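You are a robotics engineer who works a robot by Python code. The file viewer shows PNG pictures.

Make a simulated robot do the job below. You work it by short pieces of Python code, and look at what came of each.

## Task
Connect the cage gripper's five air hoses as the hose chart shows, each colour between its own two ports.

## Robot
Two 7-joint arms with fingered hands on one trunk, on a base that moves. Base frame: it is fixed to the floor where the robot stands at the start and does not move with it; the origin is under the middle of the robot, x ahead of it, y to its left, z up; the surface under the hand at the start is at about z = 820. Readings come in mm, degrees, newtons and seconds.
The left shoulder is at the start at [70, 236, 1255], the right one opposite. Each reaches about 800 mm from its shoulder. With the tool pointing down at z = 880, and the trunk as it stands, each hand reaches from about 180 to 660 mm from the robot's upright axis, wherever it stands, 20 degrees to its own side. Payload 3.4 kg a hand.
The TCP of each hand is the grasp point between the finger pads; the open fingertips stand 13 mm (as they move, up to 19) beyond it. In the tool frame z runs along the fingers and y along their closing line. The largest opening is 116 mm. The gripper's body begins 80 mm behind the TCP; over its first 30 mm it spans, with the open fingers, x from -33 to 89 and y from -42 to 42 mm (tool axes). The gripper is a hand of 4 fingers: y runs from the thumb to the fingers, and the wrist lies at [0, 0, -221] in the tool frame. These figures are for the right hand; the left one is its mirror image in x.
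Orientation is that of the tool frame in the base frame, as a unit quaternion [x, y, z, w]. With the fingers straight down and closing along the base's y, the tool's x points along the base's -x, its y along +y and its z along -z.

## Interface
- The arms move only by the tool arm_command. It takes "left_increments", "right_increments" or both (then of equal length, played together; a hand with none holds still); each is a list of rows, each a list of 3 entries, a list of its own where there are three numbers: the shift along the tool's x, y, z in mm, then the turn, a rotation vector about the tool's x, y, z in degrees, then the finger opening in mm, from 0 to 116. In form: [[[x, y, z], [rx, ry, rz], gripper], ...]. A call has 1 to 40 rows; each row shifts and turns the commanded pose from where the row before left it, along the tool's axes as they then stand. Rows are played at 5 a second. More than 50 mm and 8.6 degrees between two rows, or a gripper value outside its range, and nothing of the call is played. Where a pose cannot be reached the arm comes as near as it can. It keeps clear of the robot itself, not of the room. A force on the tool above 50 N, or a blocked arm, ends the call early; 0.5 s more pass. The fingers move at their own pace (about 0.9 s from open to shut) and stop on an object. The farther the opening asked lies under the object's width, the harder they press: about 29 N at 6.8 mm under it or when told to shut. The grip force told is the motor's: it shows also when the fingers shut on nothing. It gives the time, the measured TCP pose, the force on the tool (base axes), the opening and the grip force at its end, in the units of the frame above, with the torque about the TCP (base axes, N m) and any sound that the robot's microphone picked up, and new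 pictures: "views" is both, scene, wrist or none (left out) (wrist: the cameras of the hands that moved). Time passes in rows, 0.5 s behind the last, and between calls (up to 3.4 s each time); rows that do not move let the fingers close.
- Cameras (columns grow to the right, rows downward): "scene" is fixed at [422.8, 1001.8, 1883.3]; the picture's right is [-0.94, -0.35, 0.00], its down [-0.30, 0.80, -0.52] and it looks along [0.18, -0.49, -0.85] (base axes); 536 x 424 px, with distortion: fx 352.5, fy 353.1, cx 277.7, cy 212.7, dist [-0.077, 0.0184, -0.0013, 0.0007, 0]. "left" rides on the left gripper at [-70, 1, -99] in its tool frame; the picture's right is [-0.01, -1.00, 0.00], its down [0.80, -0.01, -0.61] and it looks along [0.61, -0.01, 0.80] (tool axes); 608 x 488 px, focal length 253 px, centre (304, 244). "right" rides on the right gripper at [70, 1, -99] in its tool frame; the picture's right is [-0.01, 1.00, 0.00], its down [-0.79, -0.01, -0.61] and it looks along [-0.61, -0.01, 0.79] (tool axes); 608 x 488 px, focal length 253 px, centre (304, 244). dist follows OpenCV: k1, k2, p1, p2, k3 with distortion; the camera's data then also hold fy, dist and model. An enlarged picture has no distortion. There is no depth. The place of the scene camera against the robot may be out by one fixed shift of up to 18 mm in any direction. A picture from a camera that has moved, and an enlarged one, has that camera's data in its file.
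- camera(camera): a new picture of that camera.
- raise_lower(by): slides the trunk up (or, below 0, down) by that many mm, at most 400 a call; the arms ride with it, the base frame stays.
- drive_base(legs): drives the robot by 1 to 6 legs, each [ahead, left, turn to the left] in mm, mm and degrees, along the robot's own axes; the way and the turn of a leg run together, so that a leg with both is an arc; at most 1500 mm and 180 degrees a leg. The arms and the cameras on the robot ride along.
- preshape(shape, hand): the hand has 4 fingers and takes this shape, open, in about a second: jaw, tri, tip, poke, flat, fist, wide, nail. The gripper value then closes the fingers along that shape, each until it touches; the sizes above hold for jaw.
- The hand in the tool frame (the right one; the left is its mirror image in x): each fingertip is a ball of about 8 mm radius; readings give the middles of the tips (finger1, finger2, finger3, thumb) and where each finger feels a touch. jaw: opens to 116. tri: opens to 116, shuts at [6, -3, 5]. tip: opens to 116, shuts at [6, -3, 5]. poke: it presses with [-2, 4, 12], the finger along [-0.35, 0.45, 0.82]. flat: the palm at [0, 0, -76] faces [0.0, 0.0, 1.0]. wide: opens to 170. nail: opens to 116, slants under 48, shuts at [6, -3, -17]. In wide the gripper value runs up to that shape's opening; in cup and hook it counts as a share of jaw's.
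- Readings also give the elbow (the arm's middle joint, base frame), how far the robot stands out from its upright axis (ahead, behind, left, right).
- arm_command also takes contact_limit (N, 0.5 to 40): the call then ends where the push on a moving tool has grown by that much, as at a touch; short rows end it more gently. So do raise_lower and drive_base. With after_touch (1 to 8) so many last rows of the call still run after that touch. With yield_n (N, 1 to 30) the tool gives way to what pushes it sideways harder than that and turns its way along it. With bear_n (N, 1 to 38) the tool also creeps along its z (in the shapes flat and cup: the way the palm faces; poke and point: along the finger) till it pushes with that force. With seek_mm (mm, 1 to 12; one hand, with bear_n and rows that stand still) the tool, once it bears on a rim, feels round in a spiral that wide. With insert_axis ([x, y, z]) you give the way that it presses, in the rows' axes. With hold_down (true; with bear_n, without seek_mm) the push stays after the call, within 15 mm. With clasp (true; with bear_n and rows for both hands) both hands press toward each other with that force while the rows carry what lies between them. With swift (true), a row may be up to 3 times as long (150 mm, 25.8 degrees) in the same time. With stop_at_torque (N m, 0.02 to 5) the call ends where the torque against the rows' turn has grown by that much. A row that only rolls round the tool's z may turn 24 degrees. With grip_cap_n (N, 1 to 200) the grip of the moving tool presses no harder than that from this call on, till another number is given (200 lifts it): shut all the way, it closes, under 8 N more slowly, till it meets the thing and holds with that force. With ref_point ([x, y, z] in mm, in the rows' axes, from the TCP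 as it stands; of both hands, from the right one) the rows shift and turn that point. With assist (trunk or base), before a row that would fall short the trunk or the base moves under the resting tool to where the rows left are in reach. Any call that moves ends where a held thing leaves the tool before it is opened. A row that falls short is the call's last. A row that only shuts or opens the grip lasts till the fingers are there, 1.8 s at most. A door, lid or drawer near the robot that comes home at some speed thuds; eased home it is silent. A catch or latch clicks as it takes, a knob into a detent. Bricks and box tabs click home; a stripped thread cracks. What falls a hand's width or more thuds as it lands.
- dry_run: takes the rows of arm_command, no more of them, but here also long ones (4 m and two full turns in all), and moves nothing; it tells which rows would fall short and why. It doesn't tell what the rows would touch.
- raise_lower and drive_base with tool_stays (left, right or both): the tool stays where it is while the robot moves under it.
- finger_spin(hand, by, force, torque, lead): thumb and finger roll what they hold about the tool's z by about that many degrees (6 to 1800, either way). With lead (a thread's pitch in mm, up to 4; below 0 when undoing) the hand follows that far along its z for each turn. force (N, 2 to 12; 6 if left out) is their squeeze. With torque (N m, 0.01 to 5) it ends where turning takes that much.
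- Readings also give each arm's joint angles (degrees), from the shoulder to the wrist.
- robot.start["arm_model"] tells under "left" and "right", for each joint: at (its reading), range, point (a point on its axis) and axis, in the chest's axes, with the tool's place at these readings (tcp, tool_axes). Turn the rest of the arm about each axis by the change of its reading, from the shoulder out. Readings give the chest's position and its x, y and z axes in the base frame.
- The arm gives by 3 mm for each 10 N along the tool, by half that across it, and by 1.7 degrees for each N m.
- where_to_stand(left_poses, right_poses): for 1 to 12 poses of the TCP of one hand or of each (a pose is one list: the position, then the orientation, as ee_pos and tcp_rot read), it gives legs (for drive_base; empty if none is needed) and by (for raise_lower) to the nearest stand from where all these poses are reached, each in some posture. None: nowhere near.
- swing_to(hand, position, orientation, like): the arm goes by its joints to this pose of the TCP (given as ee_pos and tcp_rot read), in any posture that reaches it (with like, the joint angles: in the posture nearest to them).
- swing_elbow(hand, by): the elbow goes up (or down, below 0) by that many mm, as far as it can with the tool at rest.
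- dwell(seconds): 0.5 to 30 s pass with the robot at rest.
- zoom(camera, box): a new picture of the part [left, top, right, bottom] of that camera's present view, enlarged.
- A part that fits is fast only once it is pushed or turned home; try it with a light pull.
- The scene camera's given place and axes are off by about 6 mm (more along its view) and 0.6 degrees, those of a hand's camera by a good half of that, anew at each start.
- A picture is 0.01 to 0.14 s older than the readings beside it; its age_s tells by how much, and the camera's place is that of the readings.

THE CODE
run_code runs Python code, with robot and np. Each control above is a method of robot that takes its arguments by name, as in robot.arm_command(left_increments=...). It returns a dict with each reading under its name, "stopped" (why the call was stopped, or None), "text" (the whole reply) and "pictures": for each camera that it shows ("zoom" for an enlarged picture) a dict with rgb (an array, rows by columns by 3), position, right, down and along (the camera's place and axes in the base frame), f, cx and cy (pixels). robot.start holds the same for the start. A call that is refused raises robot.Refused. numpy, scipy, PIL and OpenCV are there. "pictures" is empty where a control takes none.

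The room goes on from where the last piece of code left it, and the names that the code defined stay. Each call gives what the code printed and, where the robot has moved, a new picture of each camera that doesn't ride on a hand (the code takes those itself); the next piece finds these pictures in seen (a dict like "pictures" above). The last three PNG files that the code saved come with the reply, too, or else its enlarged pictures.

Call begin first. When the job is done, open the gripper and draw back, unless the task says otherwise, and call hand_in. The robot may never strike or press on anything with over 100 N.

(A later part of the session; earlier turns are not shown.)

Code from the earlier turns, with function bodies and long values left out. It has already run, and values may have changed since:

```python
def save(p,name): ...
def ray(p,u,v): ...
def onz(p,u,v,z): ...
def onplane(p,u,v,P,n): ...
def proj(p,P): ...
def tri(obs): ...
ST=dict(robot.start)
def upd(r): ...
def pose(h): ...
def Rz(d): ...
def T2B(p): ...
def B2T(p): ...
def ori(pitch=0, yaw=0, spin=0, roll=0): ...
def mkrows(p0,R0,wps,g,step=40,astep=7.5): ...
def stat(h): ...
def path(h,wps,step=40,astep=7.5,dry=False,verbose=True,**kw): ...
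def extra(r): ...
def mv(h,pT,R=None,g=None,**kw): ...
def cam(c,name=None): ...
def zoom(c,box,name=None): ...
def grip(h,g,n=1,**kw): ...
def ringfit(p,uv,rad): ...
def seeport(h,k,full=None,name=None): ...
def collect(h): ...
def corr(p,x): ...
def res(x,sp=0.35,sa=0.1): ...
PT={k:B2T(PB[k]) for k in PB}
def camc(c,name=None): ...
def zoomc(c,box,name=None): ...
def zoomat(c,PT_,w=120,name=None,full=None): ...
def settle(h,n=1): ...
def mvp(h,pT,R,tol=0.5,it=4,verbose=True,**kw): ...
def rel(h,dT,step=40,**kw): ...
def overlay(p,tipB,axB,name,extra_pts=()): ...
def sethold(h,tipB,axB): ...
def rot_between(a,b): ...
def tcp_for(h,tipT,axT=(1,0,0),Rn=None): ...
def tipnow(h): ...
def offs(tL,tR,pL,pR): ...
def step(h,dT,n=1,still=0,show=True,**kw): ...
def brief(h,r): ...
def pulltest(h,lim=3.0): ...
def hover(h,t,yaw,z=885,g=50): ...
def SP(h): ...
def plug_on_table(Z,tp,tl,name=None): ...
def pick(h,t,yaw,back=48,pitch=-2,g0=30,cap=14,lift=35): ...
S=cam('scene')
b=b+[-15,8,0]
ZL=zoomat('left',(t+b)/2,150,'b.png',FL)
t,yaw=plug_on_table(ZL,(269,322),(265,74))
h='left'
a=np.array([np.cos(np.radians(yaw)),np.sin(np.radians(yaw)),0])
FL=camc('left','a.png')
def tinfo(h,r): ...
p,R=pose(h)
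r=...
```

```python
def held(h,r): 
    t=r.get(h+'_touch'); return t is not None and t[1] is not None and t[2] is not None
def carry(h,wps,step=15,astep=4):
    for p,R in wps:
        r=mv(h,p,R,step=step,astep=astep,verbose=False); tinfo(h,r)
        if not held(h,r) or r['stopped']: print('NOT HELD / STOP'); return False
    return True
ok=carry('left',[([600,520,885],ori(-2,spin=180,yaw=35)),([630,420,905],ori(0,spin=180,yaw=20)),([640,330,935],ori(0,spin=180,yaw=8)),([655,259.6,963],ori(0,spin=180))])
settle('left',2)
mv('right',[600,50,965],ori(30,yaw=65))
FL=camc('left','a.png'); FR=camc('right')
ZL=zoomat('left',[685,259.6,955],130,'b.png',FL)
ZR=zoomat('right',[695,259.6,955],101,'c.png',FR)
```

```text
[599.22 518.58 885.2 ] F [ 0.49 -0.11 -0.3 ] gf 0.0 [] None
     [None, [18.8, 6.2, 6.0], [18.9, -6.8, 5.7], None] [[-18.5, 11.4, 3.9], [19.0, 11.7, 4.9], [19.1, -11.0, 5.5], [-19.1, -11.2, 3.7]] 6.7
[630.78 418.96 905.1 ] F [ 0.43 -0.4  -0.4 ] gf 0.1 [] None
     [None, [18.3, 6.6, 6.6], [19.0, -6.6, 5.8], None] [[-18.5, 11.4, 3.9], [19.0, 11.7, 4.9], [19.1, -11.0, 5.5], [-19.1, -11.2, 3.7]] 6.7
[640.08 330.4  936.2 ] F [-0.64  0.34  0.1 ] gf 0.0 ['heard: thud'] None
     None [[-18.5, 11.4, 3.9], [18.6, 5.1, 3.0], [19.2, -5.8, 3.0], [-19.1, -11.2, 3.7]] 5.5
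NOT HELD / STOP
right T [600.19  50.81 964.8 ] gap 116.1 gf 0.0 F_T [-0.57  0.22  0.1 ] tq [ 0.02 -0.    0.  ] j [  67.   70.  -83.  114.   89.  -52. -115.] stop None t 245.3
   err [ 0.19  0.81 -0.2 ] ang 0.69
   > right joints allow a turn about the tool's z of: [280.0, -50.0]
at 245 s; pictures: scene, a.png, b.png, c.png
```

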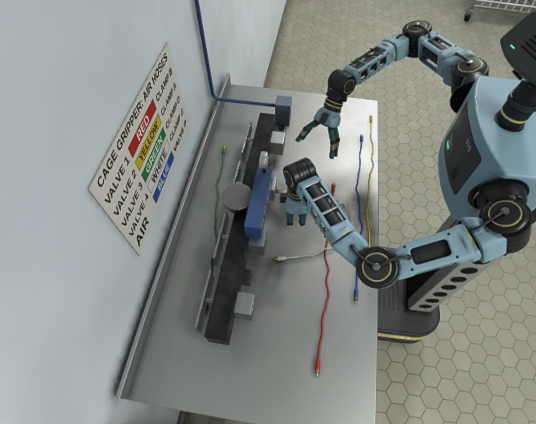

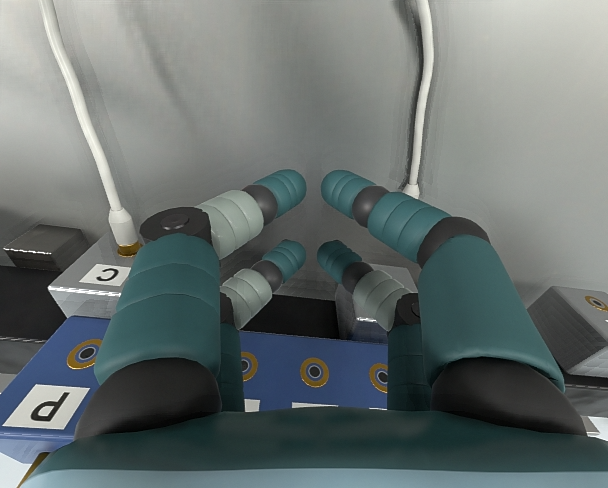

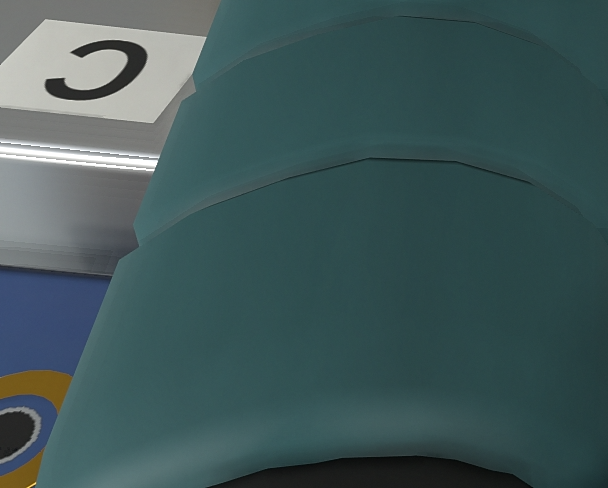

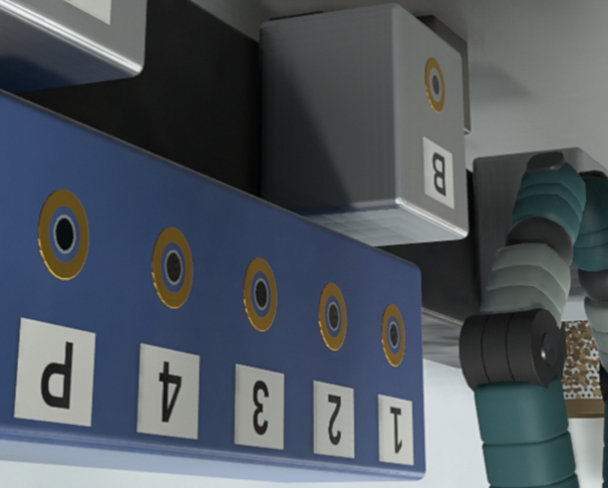

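```python
mv('right',[590,0,900],ori(30,yaw=60),verbose=False)
h='left'
grip(h,30,2)
mv(h,[640,199.6,950],ori(0,spin=180),verbose=False)
mvp(h,[680,199.6,915],ori(0,spin=180),tol=0.8,it=2)
mvp(h,[680,199.6,882],ori(0,spin=180),tol=0.8,it=2,step=8)
FL=camc('left','a.png')
r=grip(h,6,8,grip_cap_n=8); tinfo(h,r)
r=upd(robot.dwell(seconds=2)); tinfo(h,r)
for i in range(5):
    r=step(h,[1.5,0,0],1,2,show=False); tinfo(h,r)
ZR=zoomat('right',[690,199.6,875],101,'c.png')
```

```text
left T [678.29 199.57 915.5 ] gap 29.8 gf 0.0 F_T [ 0.09  0.9  -0.4 ] tq [-0.01 -0.01  0.02] j [  69.  -12.  -72.   36. -119.   86.  135.] stop None t 252.2
   err [-1.71 -0.03  0.5 ] 0.42 iters 2
left T [681.01 200.31 882.5 ] gap 29.8 gf 0.0 F_T [-0.16 -0.27 -0.5 ] tq [-0.   -0.02 -0.03] j [  68.  -17.  -73.   25. -120.   80.  131.] stop None t 255.1
   err [1.01 0.71 0.5 ] 0.41 iters 2
[681.01 200.31 882.7 ] F [-0.19 -0.29  0.4 ] gf 8.9 [] None
     [None, [18.6, 6.9, 6.7], [19.1, -6.4, 5.8], None] [[-19.4, 5.7, 0.8], [18.4, 13.2, 3.7], [18.9, -10.5, 4.0], [-19.1, -7.1, 2.6]] 9.9
[681.01 200.31 882.7 ] F [-0.01 -0.38  0.23] gf 8.4 [] None
     [None, [17.9, 6.9, 6.2], [18.4, -5.5, 5.5], None] [[-19.4, 5.7, 0.8], [18.4, 13.2, 3.7], [18.9, -10.5, 4.0], [-19.1, -7.1, 2.6]] 9.9
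[680.88 199.72 881.7 ] F [-3.63 -0.14  0.35] gf 8.0 [] None
     [None, [18.7, 6.5, 5.9], [19.1, -6.1, 6.1], None] [[-19.4, 5.7, 0.8], [18.4, 13.2, 3.7], [18.9, -10.5, 4.0], [-19.1, -7.1, 2.6]] 9.8
[681.35 199.52 882.  ] F [-6.58  0.02  0.4 ] gf 8.0 [] None
     [None, [19.1, 7.3, 5.8], [19.2, -6.1, 6.3], None] [[-19.4, 5.7, 0.8], [19.6, 11.6, 3.8], [18.9, -10.5, 4.0], [-19.1, -7.1, 2.6]] 10.1
[686.06 200.96 884.4 ] F [-4.16 -1.19  1.72] gf 0.0 [] None
     [None, [18.9, 6.0, 8.4], [18.4, -6.3, 8.2], None] [[-19.2, 10.3, 3.9], [19.0, 13.2, 5.8], [19.1, -12.6, 4.6], [-18.6, -11.6, 4.0]] 7.5
[685.81 201.22 884.5 ] F [-1.23 -2.52  2.26] gf 0.1 [] None
     [None, [19.2, 6.5, 8.2], [18.9, -5.6, 8.0], None] [[-18.6, 11.5, 3.6], [19.0, 13.2, 5.8], [19.1, -12.6, 4.6], [-18.6, -11.6, 4.0]] 7.4
[685.69 201.14 884.5 ] F [-1.08 -3.55  2.  ] gf 0.0 [] None
     [None, [19.6, 7.4, 8.4], [19.2, -6.5, 7.5], None] [[-18.6, 11.5, 3.6], [20.2, 12.1, 5.3], [18.9, -10.9, 5.1], [-18.6, -11.6, 4.0]] 7.2
at 269 s; pictures: scene, a.png, c.png
```

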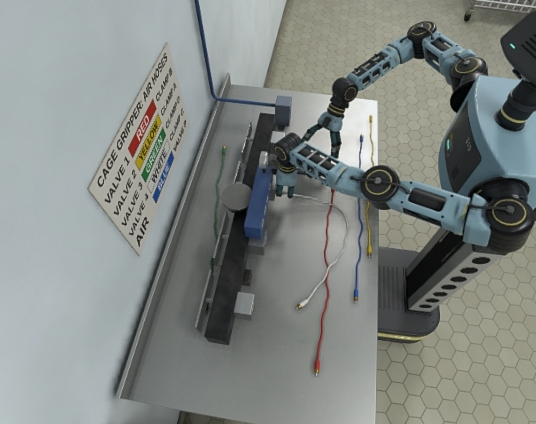

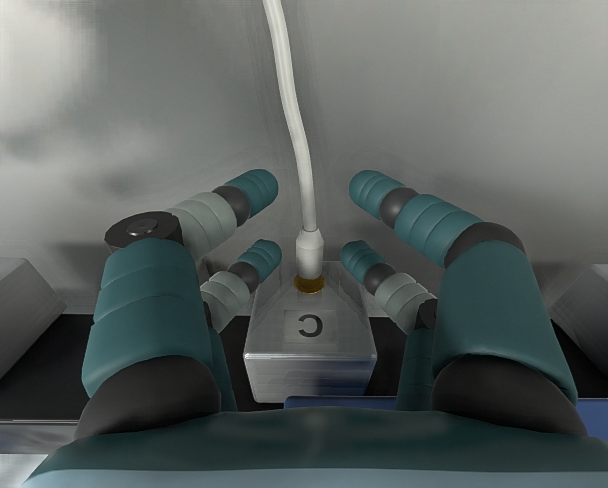

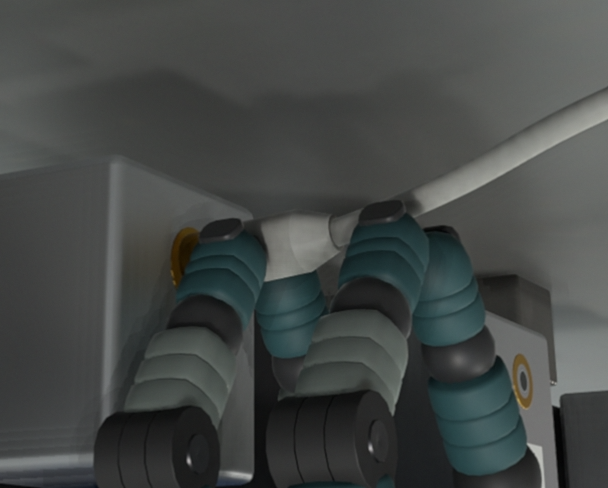

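```python
r=grip(h,26,3); tinfo(h,r)
mvp(h,[679,199.6,883],ori(0,spin=180),tol=0.6,it=3,step=8)
r=grip(h,0,8,grip_cap_n=16); tinfo(h,r)
r=upd(robot.dwell(seconds=3)); tinfo(h,r)
for i in range(5):
    r=step(h,[1.3,0,0],1,2,show=False); tinfo(h,r)
    if B2T(r['left_mean force'])[0]<-13: break
ZR=zoomat('right',[690,199.6,875],101,'c.png')
```

```text
[685.51 200.77 881.9 ] F [-0.18 -0.41  0.47] gf 0.1 [] None
     None [[-18.3, 21.5, 4.5], [19.0, 21.5, 4.6], [18.7, -21.3, 4.6], [-18.9, -21.3, 3.9]] 27.5
left T [678.84 199.75 883.4 ] gap 27.5 gf 0.1 F_T [ 0.17 -0.14 -0.1 ] tq [0. 0. 0.] j [  69.  -16.  -79.   27. -114.   79.  132.] stop None t 274.8
   err [-0.16  0.15  0.4 ] 0.52 iters 3
[678.8  199.56 883.6 ] F [-0.07 -0.29  0.26] gf 5.1 [] None
     [None, [18.6, 5.1, 6.7], [18.8, -6.5, 7.6], None] [[-18.8, 3.8, 4.3], [18.6, 10.7, 5.5], [18.5, -12.1, 3.4], [-19.6, -7.0, 3.6]] 2.2
[678.8  199.56 883.6 ] F [-0.24 -0.76  0.6 ] gf 5.4 [] None
     [None, [19.6, 5.4, 6.4], [18.2, -7.2, 7.2], None] [[-18.8, 3.8, 4.3], [18.6, 10.7, 5.5], [18.5, -12.1, 3.4], [-19.6, -7.0, 3.6]] 2.2
[679.12 199.59 883.7 ] F [-1.38 -1.33  0.84] gf 4.6 [] None
     [None, [19.0, 5.5, 7.2], [18.3, -6.8, 6.5], None] [[-18.8, 3.8, 4.3], [18.6, 10.7, 5.5], [18.5, -12.1, 3.4], [-19.6, -7.0, 3.6]] 2.4
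[679.69 199.88 882.8 ] F [-3.55  0.25  0.79] gf 5.7 [] None
     [None, [18.5, 5.4, 6.9], [19.6, -6.6, 7.4], None] [[-18.8, 3.8, 4.3], [19.2, 9.6, 5.3], [18.5, -12.1, 3.4], [-19.6, -7.0, 3.6]] 2.4
[681.7  199.24 885.  ] F [-5.66 -0.07  1.14] gf 4.5 [] None
     [None, [19.1, 5.0, 6.3], [19.7, -6.2, 6.7], None] [[-18.8, 3.8, 4.3], [19.2, 9.6, 5.3], [18.5, -12.1, 3.4], [-19.6, -7.0, 3.6]] 2.1
[682.6  200.07 885.2 ] F [-5.19 -0.44  2.01] gf 5.2 [] None
     [None, [19.0, 5.4, 7.5], [19.2, -5.5, 8.4], None] [[-18.8, 3.8, 4.3], [19.3, 10.6, 3.8], [18.9, -10.8, 4.1], [-19.6, -7.0, 3.6]] 2.0
[682.66 199.44 884.5 ] F [-4.66 -0.33  2.57] gf 4.9 [] None
     [None, [18.8, 5.7, 8.0], [18.6, -5.5, 8.0], None] [[-18.8, 3.8, 4.3], [19.3, 10.6, 3.8], [18.9, -10.8, 4.1], [-19.6, -7.0, 3.6]] 1.9
at 284 s; pictures: scene, c.png
```

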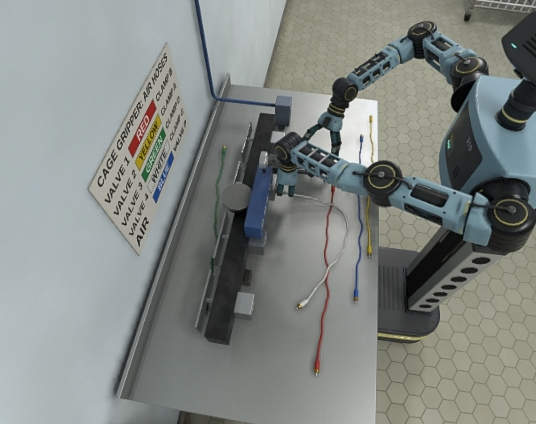

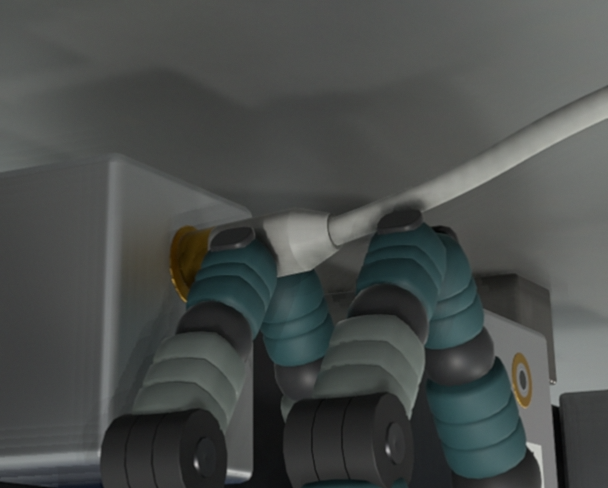

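```python
r=grip(h,26,3)
mvp(h,[679,199.6,879.5],ori(0,spin=180),tol=0.6,it=3,step=8)
r=grip(h,0,6,grip_cap_n=25); tinfo(h,r)
r=upd(robot.dwell(seconds=3)); tinfo(h,r)
for i in range(6):
    r=step(h,[1.3,0,0],1,2,show=False); tinfo(h,r)
    if B2T(r['left_mean force'])[0]<-13: break
ZR=zoomat('right',[690,199.6,875],101,'c.png')
r=step(h,[-5,0,0],3,2,show=False); tinfo(h,r)
r=grip(h,26,3)
step(h,[-5,0,30],4,0,show=False); r=step(h,[-40,30,40],3,0)
```

```text
left T [677.35 198.54 879.3 ] gap 25.6 gf 0.0 F_T [-0.19  0.55  0.3 ] tq [0.03 0.03 0.  ] j [  70.  -16.  -80.   25. -112.   78.  131.] stop None t 289.5
   err [-1.65 -1.06 -0.2 ] 0.41 iters 3
[677.29 198.25 879.4 ] F [ 0.26 -0.63  0.26] gf 25.3 [] None
     [None, [19.2, 5.3, 5.0], [18.6, -8.9, 5.1], None] [[-19.0, 7.0, 3.5], [18.8, 9.7, 4.3], [19.0, -13.3, 4.1], [-18.9, -3.8, 3.6]] 1.4
[677.29 198.25 879.4 ] F [ 0.28 -1.24  0.29] gf 25.0 [] None
     [None, [19.3, 4.5, 4.7], [19.1, -8.9, 4.6], None] [[-19.0, 7.0, 3.5], [18.8, 9.7, 4.3], [19.0, -13.3, 4.1], [-18.9, -3.8, 3.6]] 1.2
[677.61 198.28 879.1 ] F [-3.25 -0.27  2.32] gf 24.6 [] None
     [None, [18.9, 5.7, 4.6], [19.5, -8.3, 5.1], None] [[-19.0, 7.0, 3.5], [18.8, 9.7, 4.3], [19.0, -13.3, 4.1], [-18.9, -3.8, 3.6]] 1.5
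[677.78 198.14 879.2 ] F [-6.07  0.    0.99] gf 24.6 [] None
     [None, [19.1, 4.6, 5.4], [19.5, -8.8, 5.9], None] [[-19.0, 7.0, 3.5], [19.4, 8.6, 4.0], [19.0, -13.3, 4.1], [-18.9, -3.8, 3.6]] 1.1
[679.92 198.09 880.1 ] F [-10.     0.16   0.74] gf 24.8 [] None
     [None, [19.3, 4.9, 4.4], [19.3, -8.6, 5.1], None] [[-19.0, 7.0, 3.5], [19.4, 8.6, 4.0], [19.0, -13.3, 4.1], [-18.9, -3.8, 3.6]] 1.1
[679.85 197.8  880.1 ] F [-11.68  -1.08   1.5 ] gf 25.4 [] None
     [None, [19.0, 4.6, 4.8], [18.9, -9.2, 4.6], None] [[-19.0, 7.0, 3.5], [19.4, 8.6, 4.0], [19.0, -13.3, 4.1], [-18.9, -3.8, 3.6]] 1.1
[679.85 197.8  880.2 ] F [-11.34  -1.22   1.45] gf 24.5 [] None
     [None, [20.1, 4.4, 4.9], [19.4, -8.9, 5.9], None] [[-19.0, 7.0, 3.5], [19.4, 8.6, 4.0], [19.0, -13.3, 4.1], [-18.9, -3.8, 3.6]] 1.1
[679.87 197.89 880.1 ] F [-11.9   -1.19   2.14] gf 24.7 [] None
     [None, [18.8, 4.6, 3.8], [19.6, -9.2, 5.5], None] [[-19.0, 7.0, 3.5], [19.4, 8.6, 4.0], [19.0, -13.3, 4.1], [-18.9, -3.8, 3.6]] 1.1
[678.95 198.81 879.5 ] F [-2.44 -2.69  1.79] gf 24.5 [] None
     [None, [19.9, 4.7, 5.6], [18.4, -8.5, 4.8], None] [[-19.0, 7.0, 3.5], [19.3, 9.6, 5.6], [19.0, -13.3, 4.1], [-18.9, -3.8, 3.6]] 1.1
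left T [632.53 229.72 950.7 ] gap 26.5 gf 0.1 F_T [-0.77 -0.24 -0.3 ] tq [-0.02  0.02  0.  ] j [  74.    7.  -82.   70. -107.   89.  151.] stop None t 304.9
   > left joints allow a turn about the tool's z of: [320.0, -20.0]
at 305 s; pictures: scene, c.png
```

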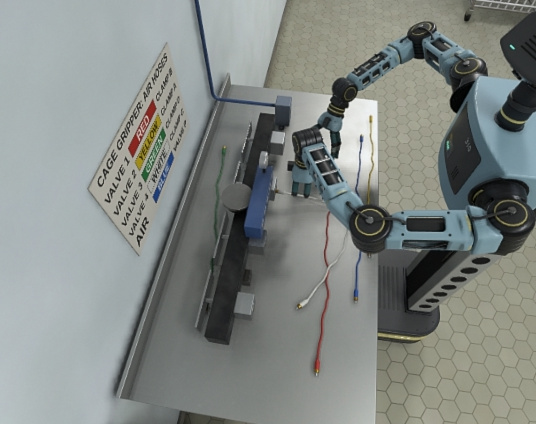

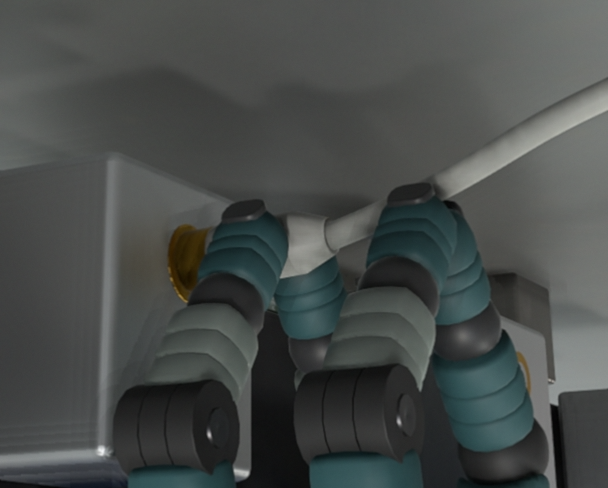

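```python
mv('right',[580,20,1000],ori(10,yaw=20),verbose=False)
def hover_scene(h,tp,tl,z=895,w=150):
    S=cam('scene')
    t=B2T(onz(S,*tp,827))+[-16,2,0]; b=B2T(onz(S,*tl,827))+[-16,2,0]
    yaw=np.degrees(np.arctan2(t[1]-b[1],t[0]-b[0]));print(t,yaw)
    p,R=hover(h,t,yaw,z=z)
    mv(h,p+[0,0,70],R,g=50,verbose=False)
    mv(h,p,R); settle(h)
    F=camc(h,'a.png')
    return zoomat(h,(t+b)/2,w,'b.png',F)
mv('left',[580,400,980],ori(0,spin=180),verbose=False)
Z=hover_scene('left',(296,308),(307,299))
```

```text
[598.61 581.69 827.  ] 47.40232953229084
left T [572.17 554.82 895.9 ] gap 49.8 gf 0.0 F_T [ 0.17  0.78 -0.5 ] tq [ 0.03 -0.02 -0.02] j [  35.   58.  -47.  102. -117.   89.  170.] stop None t 312.7
   err [-0.72  1.1   0.9 ] ang 0.12
   > left joints allow a turn about the tool's z of: [340.0, 0.0]
at 313 s; pictures: scene, a.png, b.png
```

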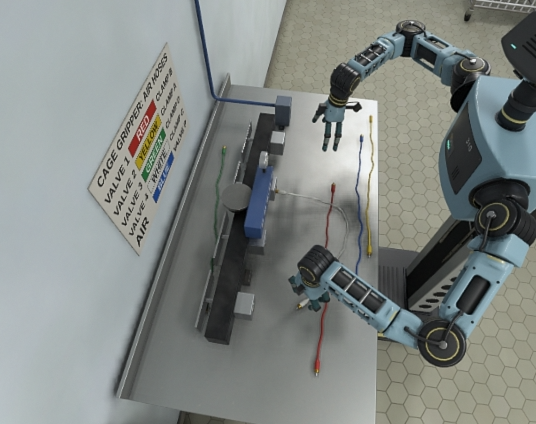

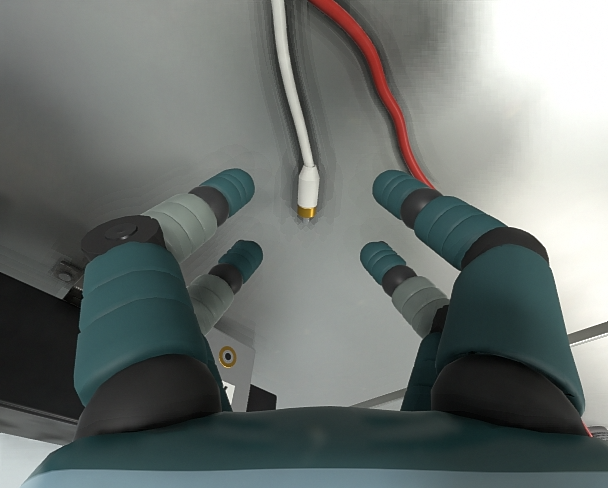

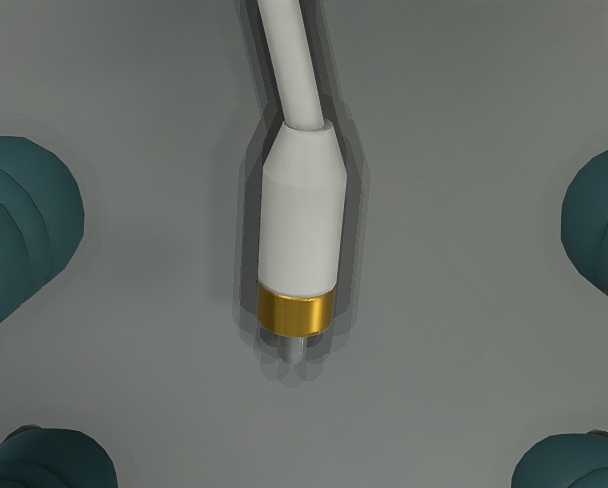

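```python
t,yaw=plug_on_table(Z,(291,360),(309,124))
def pick(h,t,yaw,back=47,pitch=-3,g0=24,cap=22,lift=20,bear=5):
    a=np.array([np.cos(np.radians(yaw)),np.sin(np.radians(yaw)),0])
    R=ori(pitch,yaw=yaw,spin=SP(h)); p=np.array([t[0],t[1],0])-a*back
    mv(h,p+[0,0,865],R,g=g0,verbose=False)
    mvp(h,p+[0,0,846],R,tol=0.8,it=3,step=15)
    r=step(h,[0,0,-8],3,1,show=False); tinfo(h,r)
    r=grip(h,g0,8,bear_n=bear); tinfo(h,r)
    r=grip(h,0,8,bear_n=bear,grip_cap_n=cap); tinfo(h,r)
    r=step(h,[0,0,lift],4,2,show=False); tinfo(h,r)
pick('left',t,yaw)
p,R=pose(h)
Za=zoomat(h,B2T(p+R.apply([22,0,6])),120,'a.png')
for i in range(4):
    r=upd(robot.dwell(seconds=3)); tinfo(h,r)
Zb=zoomat(h,B2T(p+R.apply([22,0,6])),120,'b.png')
```

```text
tip [600.87 580.32 827.4 ] len 44.66197527205363 yaw 44.47402343877621
left T [567.52 547.02 846.1 ] gap 22.9 gf 0.0 F_T [0.57 0.29 0.8 ] tq [-0.01  0.01  0.03] j [  32.   54.  -49.   95. -118.   84.  165.] stop None t 316.9
   err [-0.29 -0.83  0.1 ] 0.13 iters 3
[568.01 546.92 838.2 ] F [-0.1   0.94  0.3 ] gf 0.0 [] None
     None [[-19.8, 19.6, 5.3], [18.7, 20.9, 4.9], [18.9, -19.6, 5.6], [-19.4, -20.0, 5.3]] 22.9
[567.29 547.38 834.1 ] F [-0.02  0.25  3.76] gf 0.0 [] None
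     [None, [23.9, 21.8, 14.4], [23.6, -21.5, 14.3], None] [[-19.8, 19.6, 5.3], [18.9, 19.7, 3.9], [19.5, -20.3, 4.2], [-19.4, -20.0, 5.3]] 23.0
[566.93 547.15 834.  ] F [-0.22  0.43  4.33] gf 22.2 [] None
     [None, [18.6, 2.8, 4.8], [18.7, -10.1, 6.6], None] [[-18.4, 9.1, 5.2], [18.7, 8.3, 4.0], [19.7, -15.3, 3.0], [-18.0, -7.1, 5.6]] 0.9
[568.41 546.42 851.8 ] F [-0.13  0.2   0.08] gf 21.7 [] None
     [None, [17.2, 2.8, 5.2], [19.0, -9.6, 6.3], None] [[-18.4, 9.1, 5.2], [18.7, 8.3, 4.0], [19.7, -15.3, 3.0], [-18.0, -7.1, 5.6]] 0.8
[568.33 546.54 851.6 ] F [ 0.01  0.23 -0.14] gf 22.5 [] None
     [None, [17.9, 3.2, 4.9], [18.5, -10.3, 5.8], None] [[-18.4, 9.1, 5.2], [18.7, 8.3, 4.0], [19.7, -15.3, 3.0], [-18.0, -7.1, 5.6]] 0.8
[568.33 546.54 851.6 ] F [-0.07 -0.   -0.28] gf 22.0 [] None
     [None, [18.4, 3.2, 4.6], [19.6, -9.8, 5.7], None] [[-18.4, 9.1, 5.2], [18.7, 8.3, 4.0], [19.7, -15.3, 3.0], [-18.0, -7.1, 5.6]] 0.8
[568.33 546.54 851.6 ] F [ 0.02  0.05 -0.33] gf 22.1 [] None
     [None, [17.7, 3.0, 4.8], [19.2, -10.1, 6.0], None] [[-18.4, 9.1, 5.2], [18.7, 8.3, 4.0], [19.7, -15.3, 3.0], [-18.0, -7.1, 5.6]] 0.8
[568.33 546.54 851.6 ] F [-0.14  0.05 -0.17] gf 22.0 [] None
     [None, [18.0, 2.7, 5.6], [19.3, -9.6, 6.4], None] [[-18.4, 9.1, 5.2], [18.7, 8.3, 4.0], [19.7, -15.3, 3.0], [-18.0, -7.1, 5.6]] 0.8
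at 336 s; pictures: scene, a.png, b.png
```

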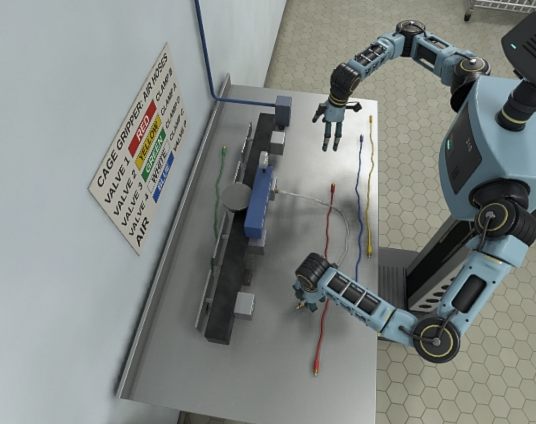

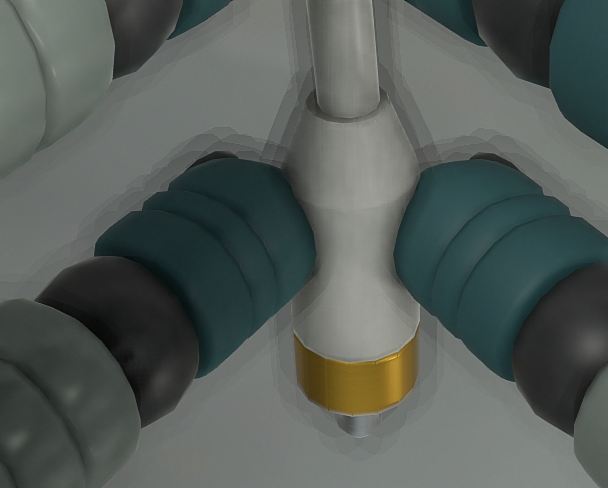

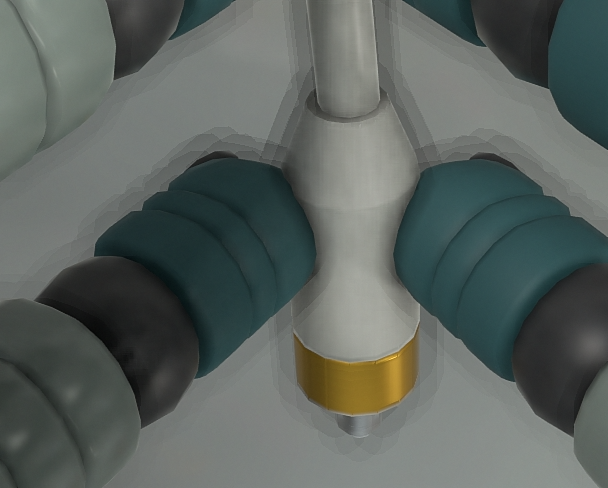

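```python
def carry(h,wps,step=15,astep=4,mingf=10):
    for p,R in wps:
        r=mv(h,p,R,step=step,astep=astep,verbose=False); tinfo(h,r)
        if 'out of reach' in r['text']: extra(r)
        if not held(h,r) or r['stopped'] or r[h+'_grasp_force']<mingf: print('NOT HELD / STOP / WEAK'); return False
    return True
def oL(yaw=0,pitch=0): return ori(pitch,spin=180,yaw=yaw)
def oR(yaw=0,pitch=0): return ori(pitch,yaw=yaw)
ok=carry('left',[([595,490,875],oL(35)),([615,430,895],oL(25)),([630,380,915],oL(15)),([640,330,935],oL(8)),([648,290,950],oL(3)),([655,262,961],oL(0))])
settle('left',2)
mv('right',[600,50,965],ori(30,yaw=65))
FL=camc('left','a.png'); FR=camc('right')
p,R=pose('left')
ZL=zoomat('left',B2T(p+R.apply([25,0,6])),130,'b.png',FL)
ZR=zoomat('right',B2T(p+R.apply([35,0,6])),101,'c.png',FR)
```

```text
[593.   489.34 875.  ] F [0.57 0.29 1.  ] gf 21.8 [] None
     [None, [17.7, 2.5, 5.2], [19.2, -10.3, 6.5], None] [[-18.4, 9.1, 5.2], [18.7, 8.3, 4.0], [18.9, -13.7, 4.2], [-18.0, -7.1, 5.6]] 0.8
[613.87 431.11 895.  ] F [ 0.17 -0.14  0.4 ] gf 22.0 [] None
     [None, [18.7, 3.4, 5.1], [18.9, -10.5, 6.2], None] [[-18.4, 9.1, 5.2], [18.7, 8.3, 4.0], [18.9, -13.7, 4.2], [-18.0, -7.1, 5.6]] 0.8
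[631.88 379.54 916.  ] F [0.19 0.88 0.1 ] gf 21.6 [] None
     [None, [18.3, 2.9, 4.9], [18.2, -10.3, 6.4], None] [[-18.4, 9.1, 5.2], [18.7, 8.3, 4.0], [18.9, -13.7, 4.2], [-18.0, -7.1, 5.6]] 0.8
[639.07 330.   934.7 ] F [ 0.18  0.37 -0.9 ] gf 21.8 [] None
     [None, [18.3, 3.1, 4.3], [18.3, -9.6, 5.2], None] [[-18.4, 9.1, 5.2], [18.7, 8.3, 4.0], [18.9, -13.7, 4.2], [-18.0, -7.1, 5.6]] 0.8
[647.59 288.97 950.8 ] F [0.09 0.9  0.8 ] gf 22.1 [] None
     [None, [17.3, 3.2, 4.6], [18.9, -9.5, 6.0], None] [[-20.1, 8.1, 4.8], [18.7, 8.3, 4.0], [18.9, -13.7, 4.2], [-18.0, -7.1, 5.6]] 0.7
[654.87 262.54 960.8 ] F [0.53 0.09 0.3 ] gf 22.0 [] None
     [None, [18.3, 3.2, 4.6], [19.3, -10.1, 6.1], None] [[-20.1, 8.1, 4.8], [18.7, 8.3, 4.0], [18.9, -13.7, 4.2], [-18.0, -7.1, 5.6]] 0.7
right T [601.23  49.46 964.7 ] gap 116.1 gf 0.0 F_T [0.01 0.51 0.2 ] tq [-0.   -0.01  0.01] j [  63.   69.  -78.  113.   88.  -54. -115.] stop None t 346.7
   err [ 1.23 -0.54 -0.3 ] ang 0.36
   > left_touch: [-, [18.6, 3.2, 5.5], [18.7, -9.1, 6.5], -]
   > right joints allow a turn about the tool's z of: [280.0, -50.0]
at 347 s; pictures: scene, a.png, b.png, c.png
```

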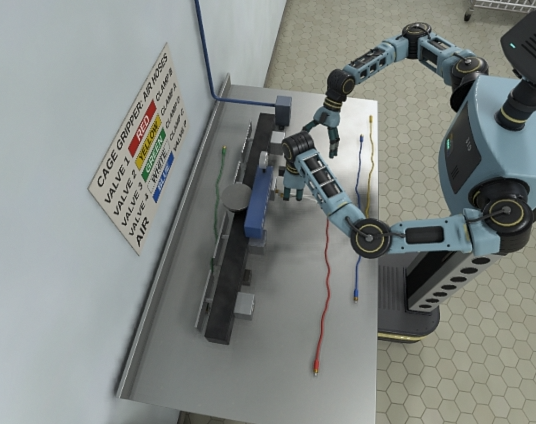

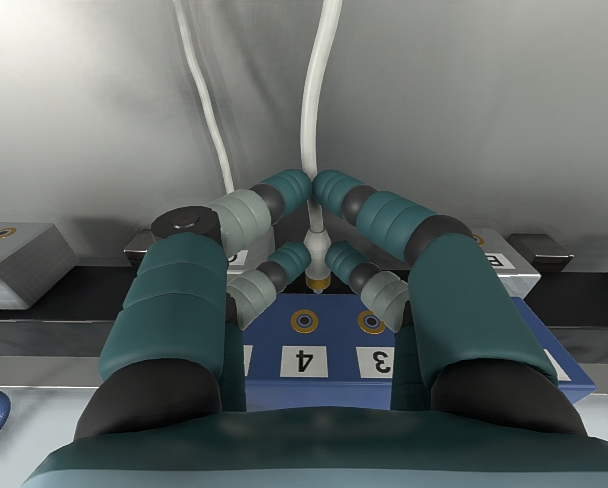

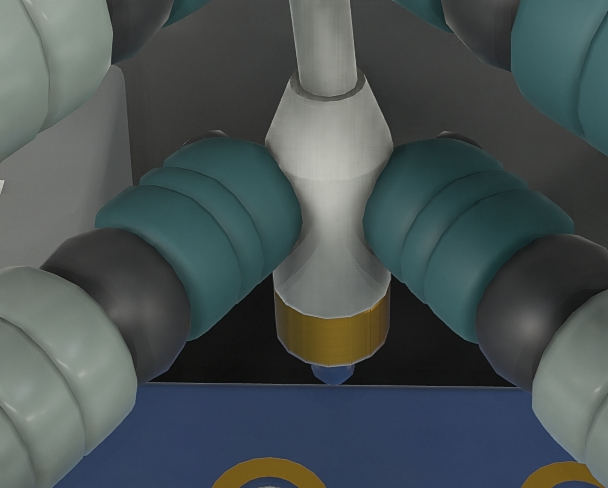

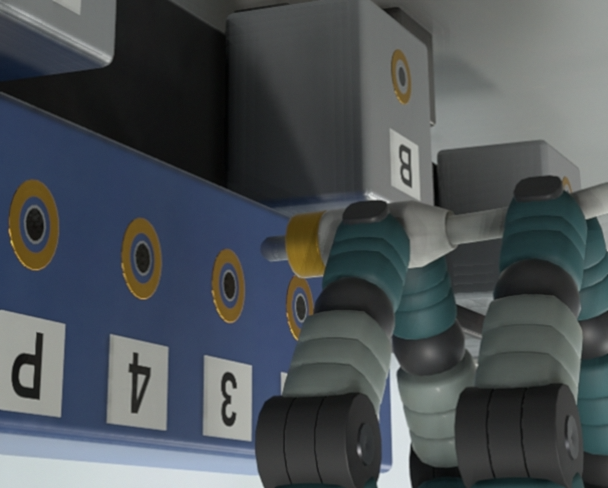

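```python
def fitplug(h,tL,tR,bL,bR):
    tip,e=tri([(ZL,*tL),(ZR,*tR)]); tail,e2=tri([(ZL,*bL),(ZR,*bR)])
    ax=(tip-tail)/np.linalg.norm(tip-tail)
    print('tip',B2T(tip),e,'tail',B2T(tail),e2,'ax',B2T(ax),'len',np.linalg.norm(tip-tail))
    sethold(h,tip,ax)
def looks(k):
    global ZL,ZR
    ZL=zoomat('left',PT[k]+[-16,0,0],101,'a.png')
    ZR=zoomat('right',PT[k]+[-16,0,0],101,'b.png')
def approach(h,k,gap=5):
    pT,R=tcp_for(h,PT[k]+[-gap-10,0,0]); mv(h,pT,R,step=10,astep=3,verbose=False); settle(h)
    pT,R=tcp_for(h,PT[k]+[-gap,0,0]); mvp(h,pT,R,step=5,it=2)
    print(tipnow(h)); looks(k)
fitplug('left',(333,382),(261,249),(328,83),(451,231))
approach('left','4')
```

```text
tip [704.   266.54 953.95] [0.39, 0.39] tail [658.39 263.97 953.62] [0.13, 0.13] ax [1.   0.06 0.01] len 45.679992198694954
hold (array([48.91, -4.19,  7.5 ]), array([ 1.  , -0.06, -0.  ]))
left T [677.35 257.68 963.7 ] gap 0.7 gf 22.1 F_T [0.02 0.1  0.2 ] tq [ 0.    0.01 -0.04] j [  66.    3.  -63.   60. -123.   97.  135.] stop None t 349.9
   err [ 1.38 -0.52  0.76] 0.66 iters 2
(array([726.43, 259.43, 956.34]), array([1.  , 0.01, 0.01]))
at 350 s; pictures: scene, a.png, b.png
```

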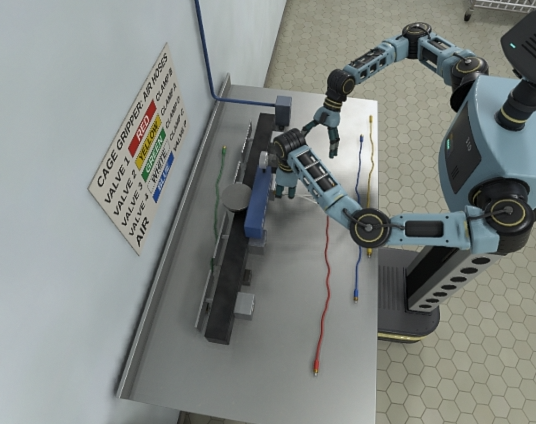

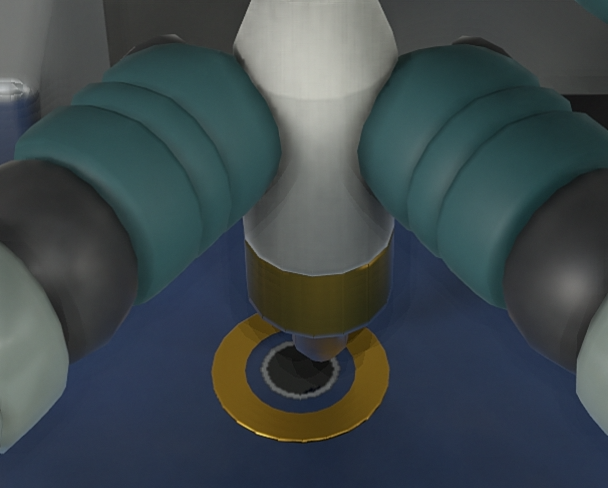

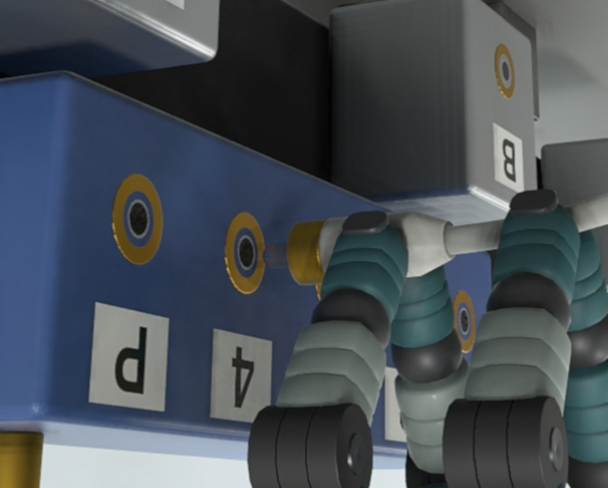

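```python
d=offs((320,357),(262,257),(300,369.5),(246,252))
r=step('left',[0,d[1],d[2]],1,3)
looks('4')
```

```text
tip [727.37 261.13 956.34] [0.58, 0.58] port [730.39 259.1  955.31] [0.57, 0.57] port-tip [ 3.02 -2.03 -1.03]
left T [677.75 256.67 961.4 ] gap 0.7 gf 21.5 F_T [ 0.41  0.01 -0.8 ] tq [ 0.02  0.01 -0.02] j [  66.    3.  -64.   59. -123.   97.  135.] stop None t 350.8
   > left_mean force: [-0.35, 0.07, -0.51]
   > left_touch: [-, [18.6, 2.9, 4.7], [19.0, -11.3, 6.1], -]
   > right_mean force: [0.13, 0.1, -0.38]
   > left joints allow a turn about the tool's z of: [310.0, -40.0]
at 351 s; pictures: scene, a.png, b.png
```

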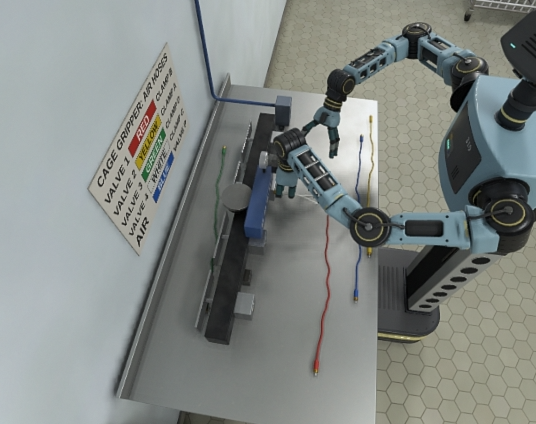

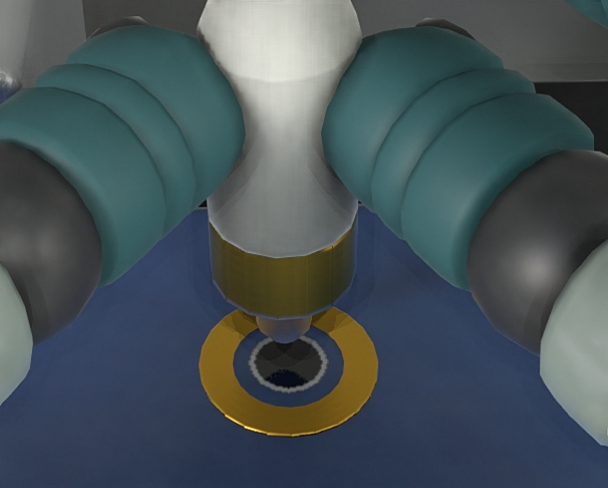

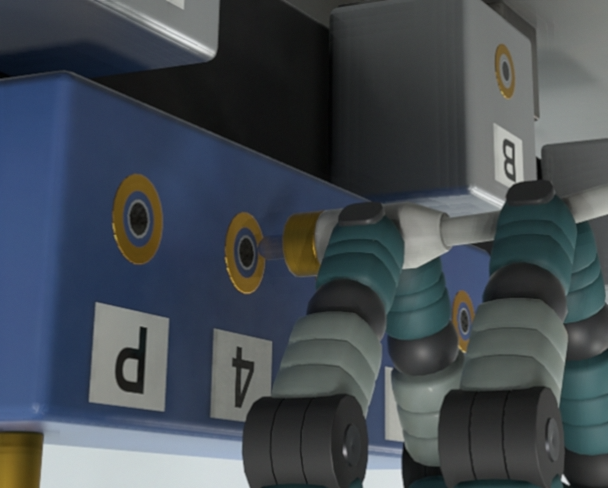

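```python
d=offs((285,339),(258,247),(289,363),(246,252))
def insert(h,d=None,fmax=17,n=14):
    if d is not None: step(h,[0,d[1],d[2]],1,1,show=False)
    f=np.zeros(3); x0=B2T(pose(h)[0])[0]
    for i in range(n):
        lat=np.clip(f[1:]*0.3,-0.8,0.8)*(np.abs(f[1:])>1.0)
        r=step(h,[2,lat[0],lat[1]],2,2,show=False); f,s=brief(h,r)
        if any('snap' in q for q in s): print('SNAP after',B2T(pose(h)[0])[0]-x0); return True
        if f[0]<-fmax or r['stopped'] or not held(h,r): break
    return False
ok=insert('left',d*0.8)
looks('4')
```

```text
tip [726.59 257.74 954.66] [0.58, 0.58] port [729.66 258.06 955.36] [0.37, 0.37] port-tip [3.07 0.31 0.7 ]
[678.89 256.73 963.9 ] F [0.46 0.35 0.01] gf 21.3 [] None
[679.3  256.75 962.6 ] F [ 0.33 -0.3  -0.33] gf 22.3 [] None
[681.85 258.14 963.  ] F [-2.31  0.58  0.04] gf 21.8 [] None
[682.2 255.5 963.9] F [-3.32  0.31 -0.16] gf 22.2 [] None
[684.49 256.65 963.9 ] F [-5.83  0.45  0.3 ] gf 22.2 [] None
[685.67 256.39 963.1 ] F [-7.98  0.27  0.77] gf 4.9 [] None
[686.14 255.27 963.3 ] F [-10.38   0.32   1.27] gf 4.7 [] None
[690.36 255.38 964.2 ] F [-9.32  0.78  0.87] gf 4.7 ['heard: snap'] None
SNAP after 12.40789099538597
at 359 s; pictures: scene, a.png, b.png
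```

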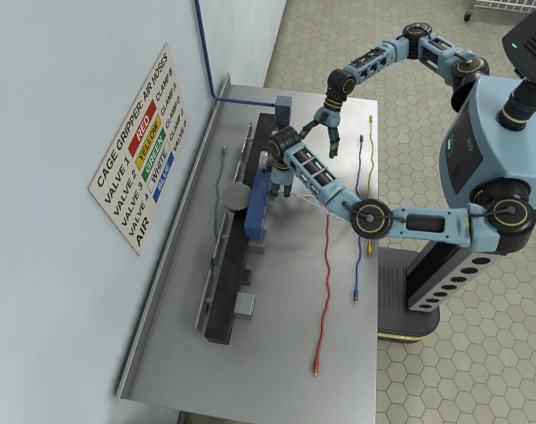

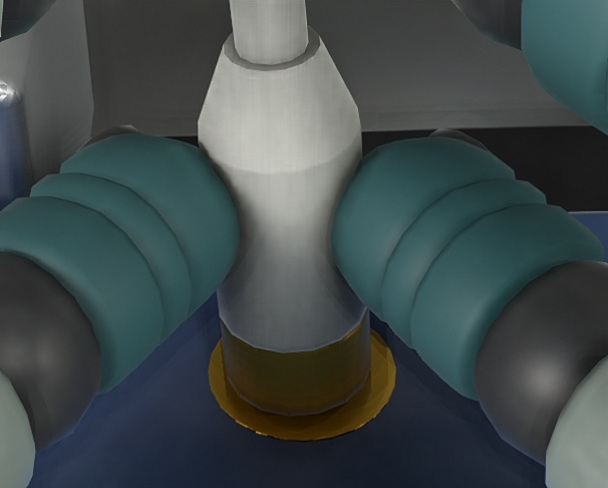

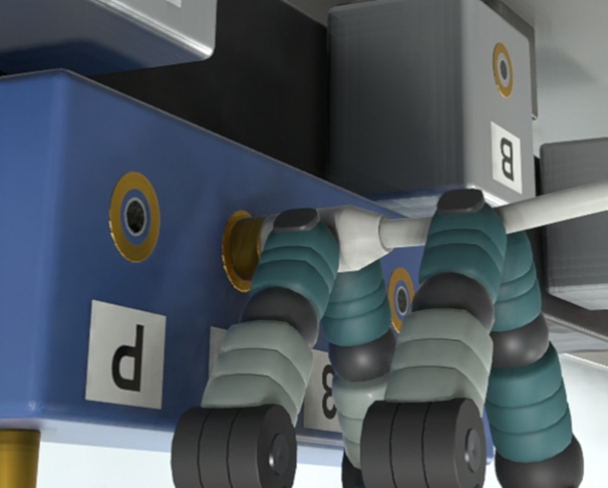

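```python
def pulltest(h,lim=2.5):
    for i in range(12):
        r=step(h,[-1.3,0,0],1,2,show=False); f,s=brief(h,r)
        if f[0]>lim or s: break
    ok=f[0]>lim and not s
    if ok:
        r=step(h,[min(f[0]*0.4,2),0,0],1,2,show=False); brief(h,r)
    print('pull test',ok); return ok
def release(h,g=22):
    r=grip(h,g,3); tinfo(h,r)
    r=step(h,[-2,0,24],4,0,show=False); brief(h,r)
    r=step(h,[-40,0,40],3,0,show=False); brief(h,r)
if pulltest('left'): release('left')
ZR=zoomat('right',PT['4']+[-30,0,-30],200,'b.png')
mv('left',[560,560,1080],oL(0,0),g=50,verbose=False)
mv('right',[520,0,1080],oR(0,0),g=50,verbose=False)
zoom('scene',[220,100,400,390],'a.png')
```

```text
[690.23 255.71 964.2 ] F [-7.26 -0.24  0.63] gf 5.1 [] None
[690.09 255.54 964.1 ] F [-5.31  0.5   0.81] gf 5.3 [] None
[689.12 256.26 964.3 ] F [0.11 0.33 1.36] gf 4.8 [] None
[688.69 256.66 963.9 ] F [4.17 0.01 1.19] gf 5.2 [] None
[688.09 255.77 963.7 ] F [3.48 0.18 0.89] gf 5.0 [] None
pull test True
[687.94 256.   963.6 ] F [0.96 0.36 0.31] gf 0.0 [] None
     None [[-19.1, 19.0, 3.8], [18.9, 18.8, 4.0], [18.8, -18.8, 4.6], [-18.4, -19.0, 5.3]] 23.5
[685.55 257.75 986.3 ] F [-0.09  0.53  0.4 ] gf 0.0 [] None
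[ 647.38  255.36 1027.3 ] F [-0.41 -0.94  0.  ] gf 0.0 [] None
at 373 s; pictures: scene, b.png, a.png
```

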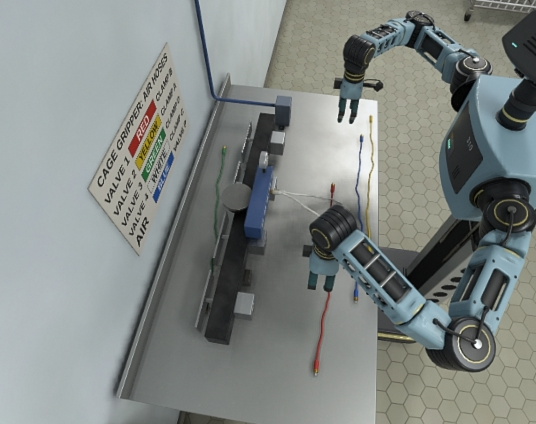

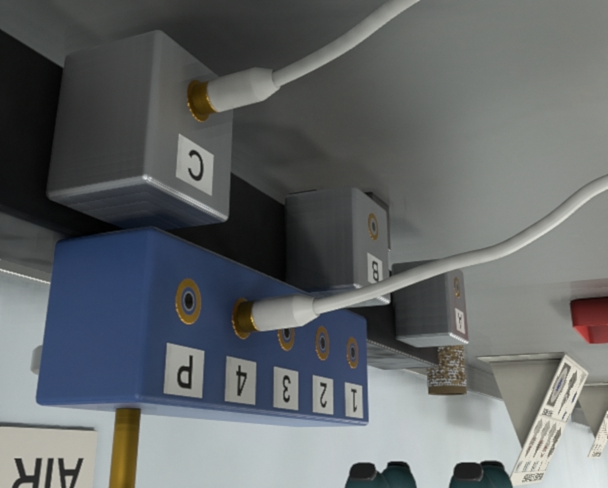

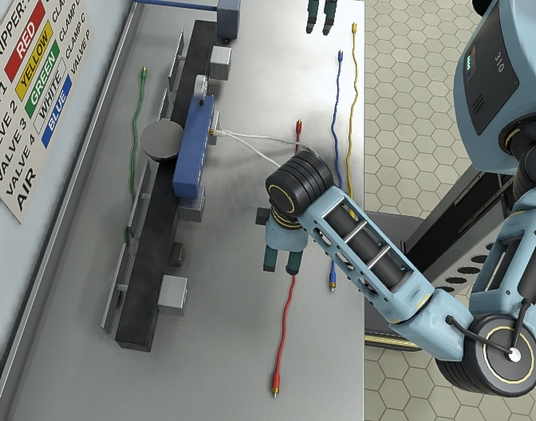

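```python
mv('left',[560,760,1050],oL(30,0),g=50,verbose=False)
zoom('scene',[260,150,400,320],'a.png')
mv('right',[450,230,1020],oR(0,-10),g=116,verbose=False)
FR=camc('right','b.png')
```

```text
at 377 s; pictures: scene, a.png, b.png
```

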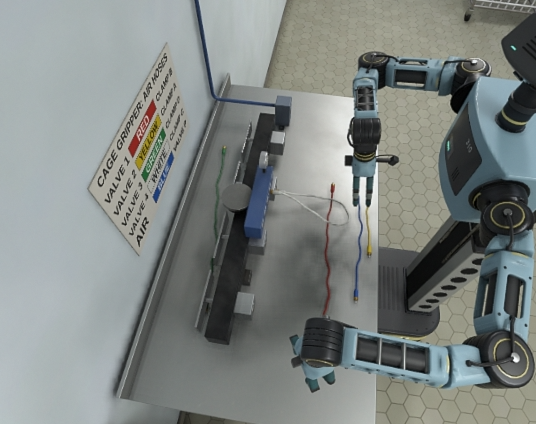

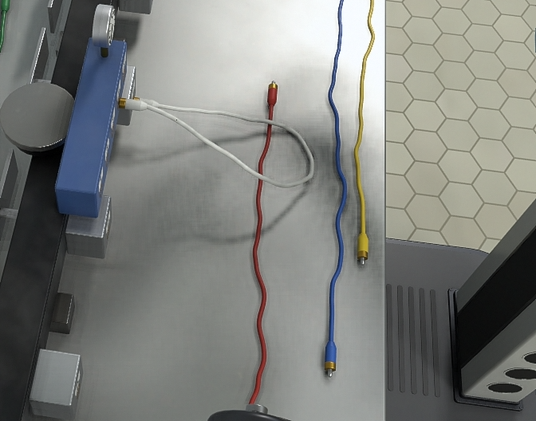

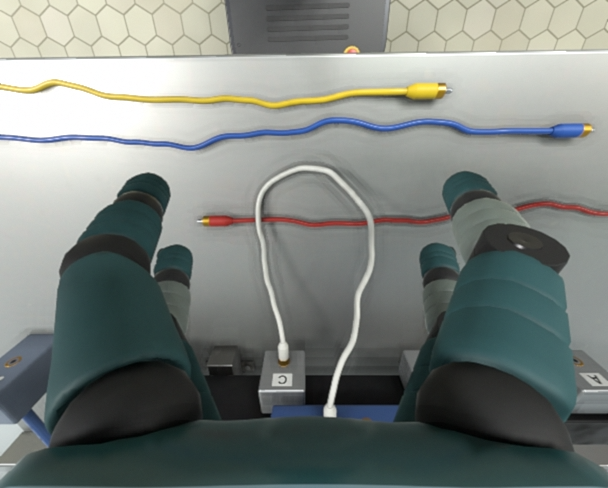

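```python
mv('right',[500,50,1050],oR(0,0),g=116,verbose=False)
mv('left',[560,680,1130],oL(0,20),g=50)
j=np.array(ST['left_joint angles']); like=j.copy(); like[4]=j[4]+180; like[5]=-j[5]; like[6]=j[6]-180
print(like)
p,R=pose('left')
try:
    r=upd(robot.swing_to(hand='left',position=[float(a) for a in p],orientation=[float(a) for a in R.as_quat()],like=[float(a) for a in like])); stat('left'); extra(r)
except robot.Refused as e: print('refused',e)
```

```text
left T [ 558.21  676.72 1130.4 ] gap 49.9 gf 0.1 F_T [-0.8   0.07  0.  ] tq [ 0.01  0.01 -0.01] j [ 68.  96. -54. 115. -89.  82. 110.] stop None t 380.4
   err [-1.79 -3.28  0.4 ] ang 0.2
   > left joints allow a turn about the tool's z of: [280.0, -60.0]
[ 67.8  96.  -54.5 115.3  91.  -82.2 -70.3]
left T [ 558.12  678.17 1130.8 ] gap 50.2 gf 0.0 F_T [-0.3  -0.45 -0.5 ] tq [ 0.01 -0.    0.02] j [ 64.  97. -51. 116.  92. -81. -71.] stop None t 384.3
at 384 s; pictures: scene
```

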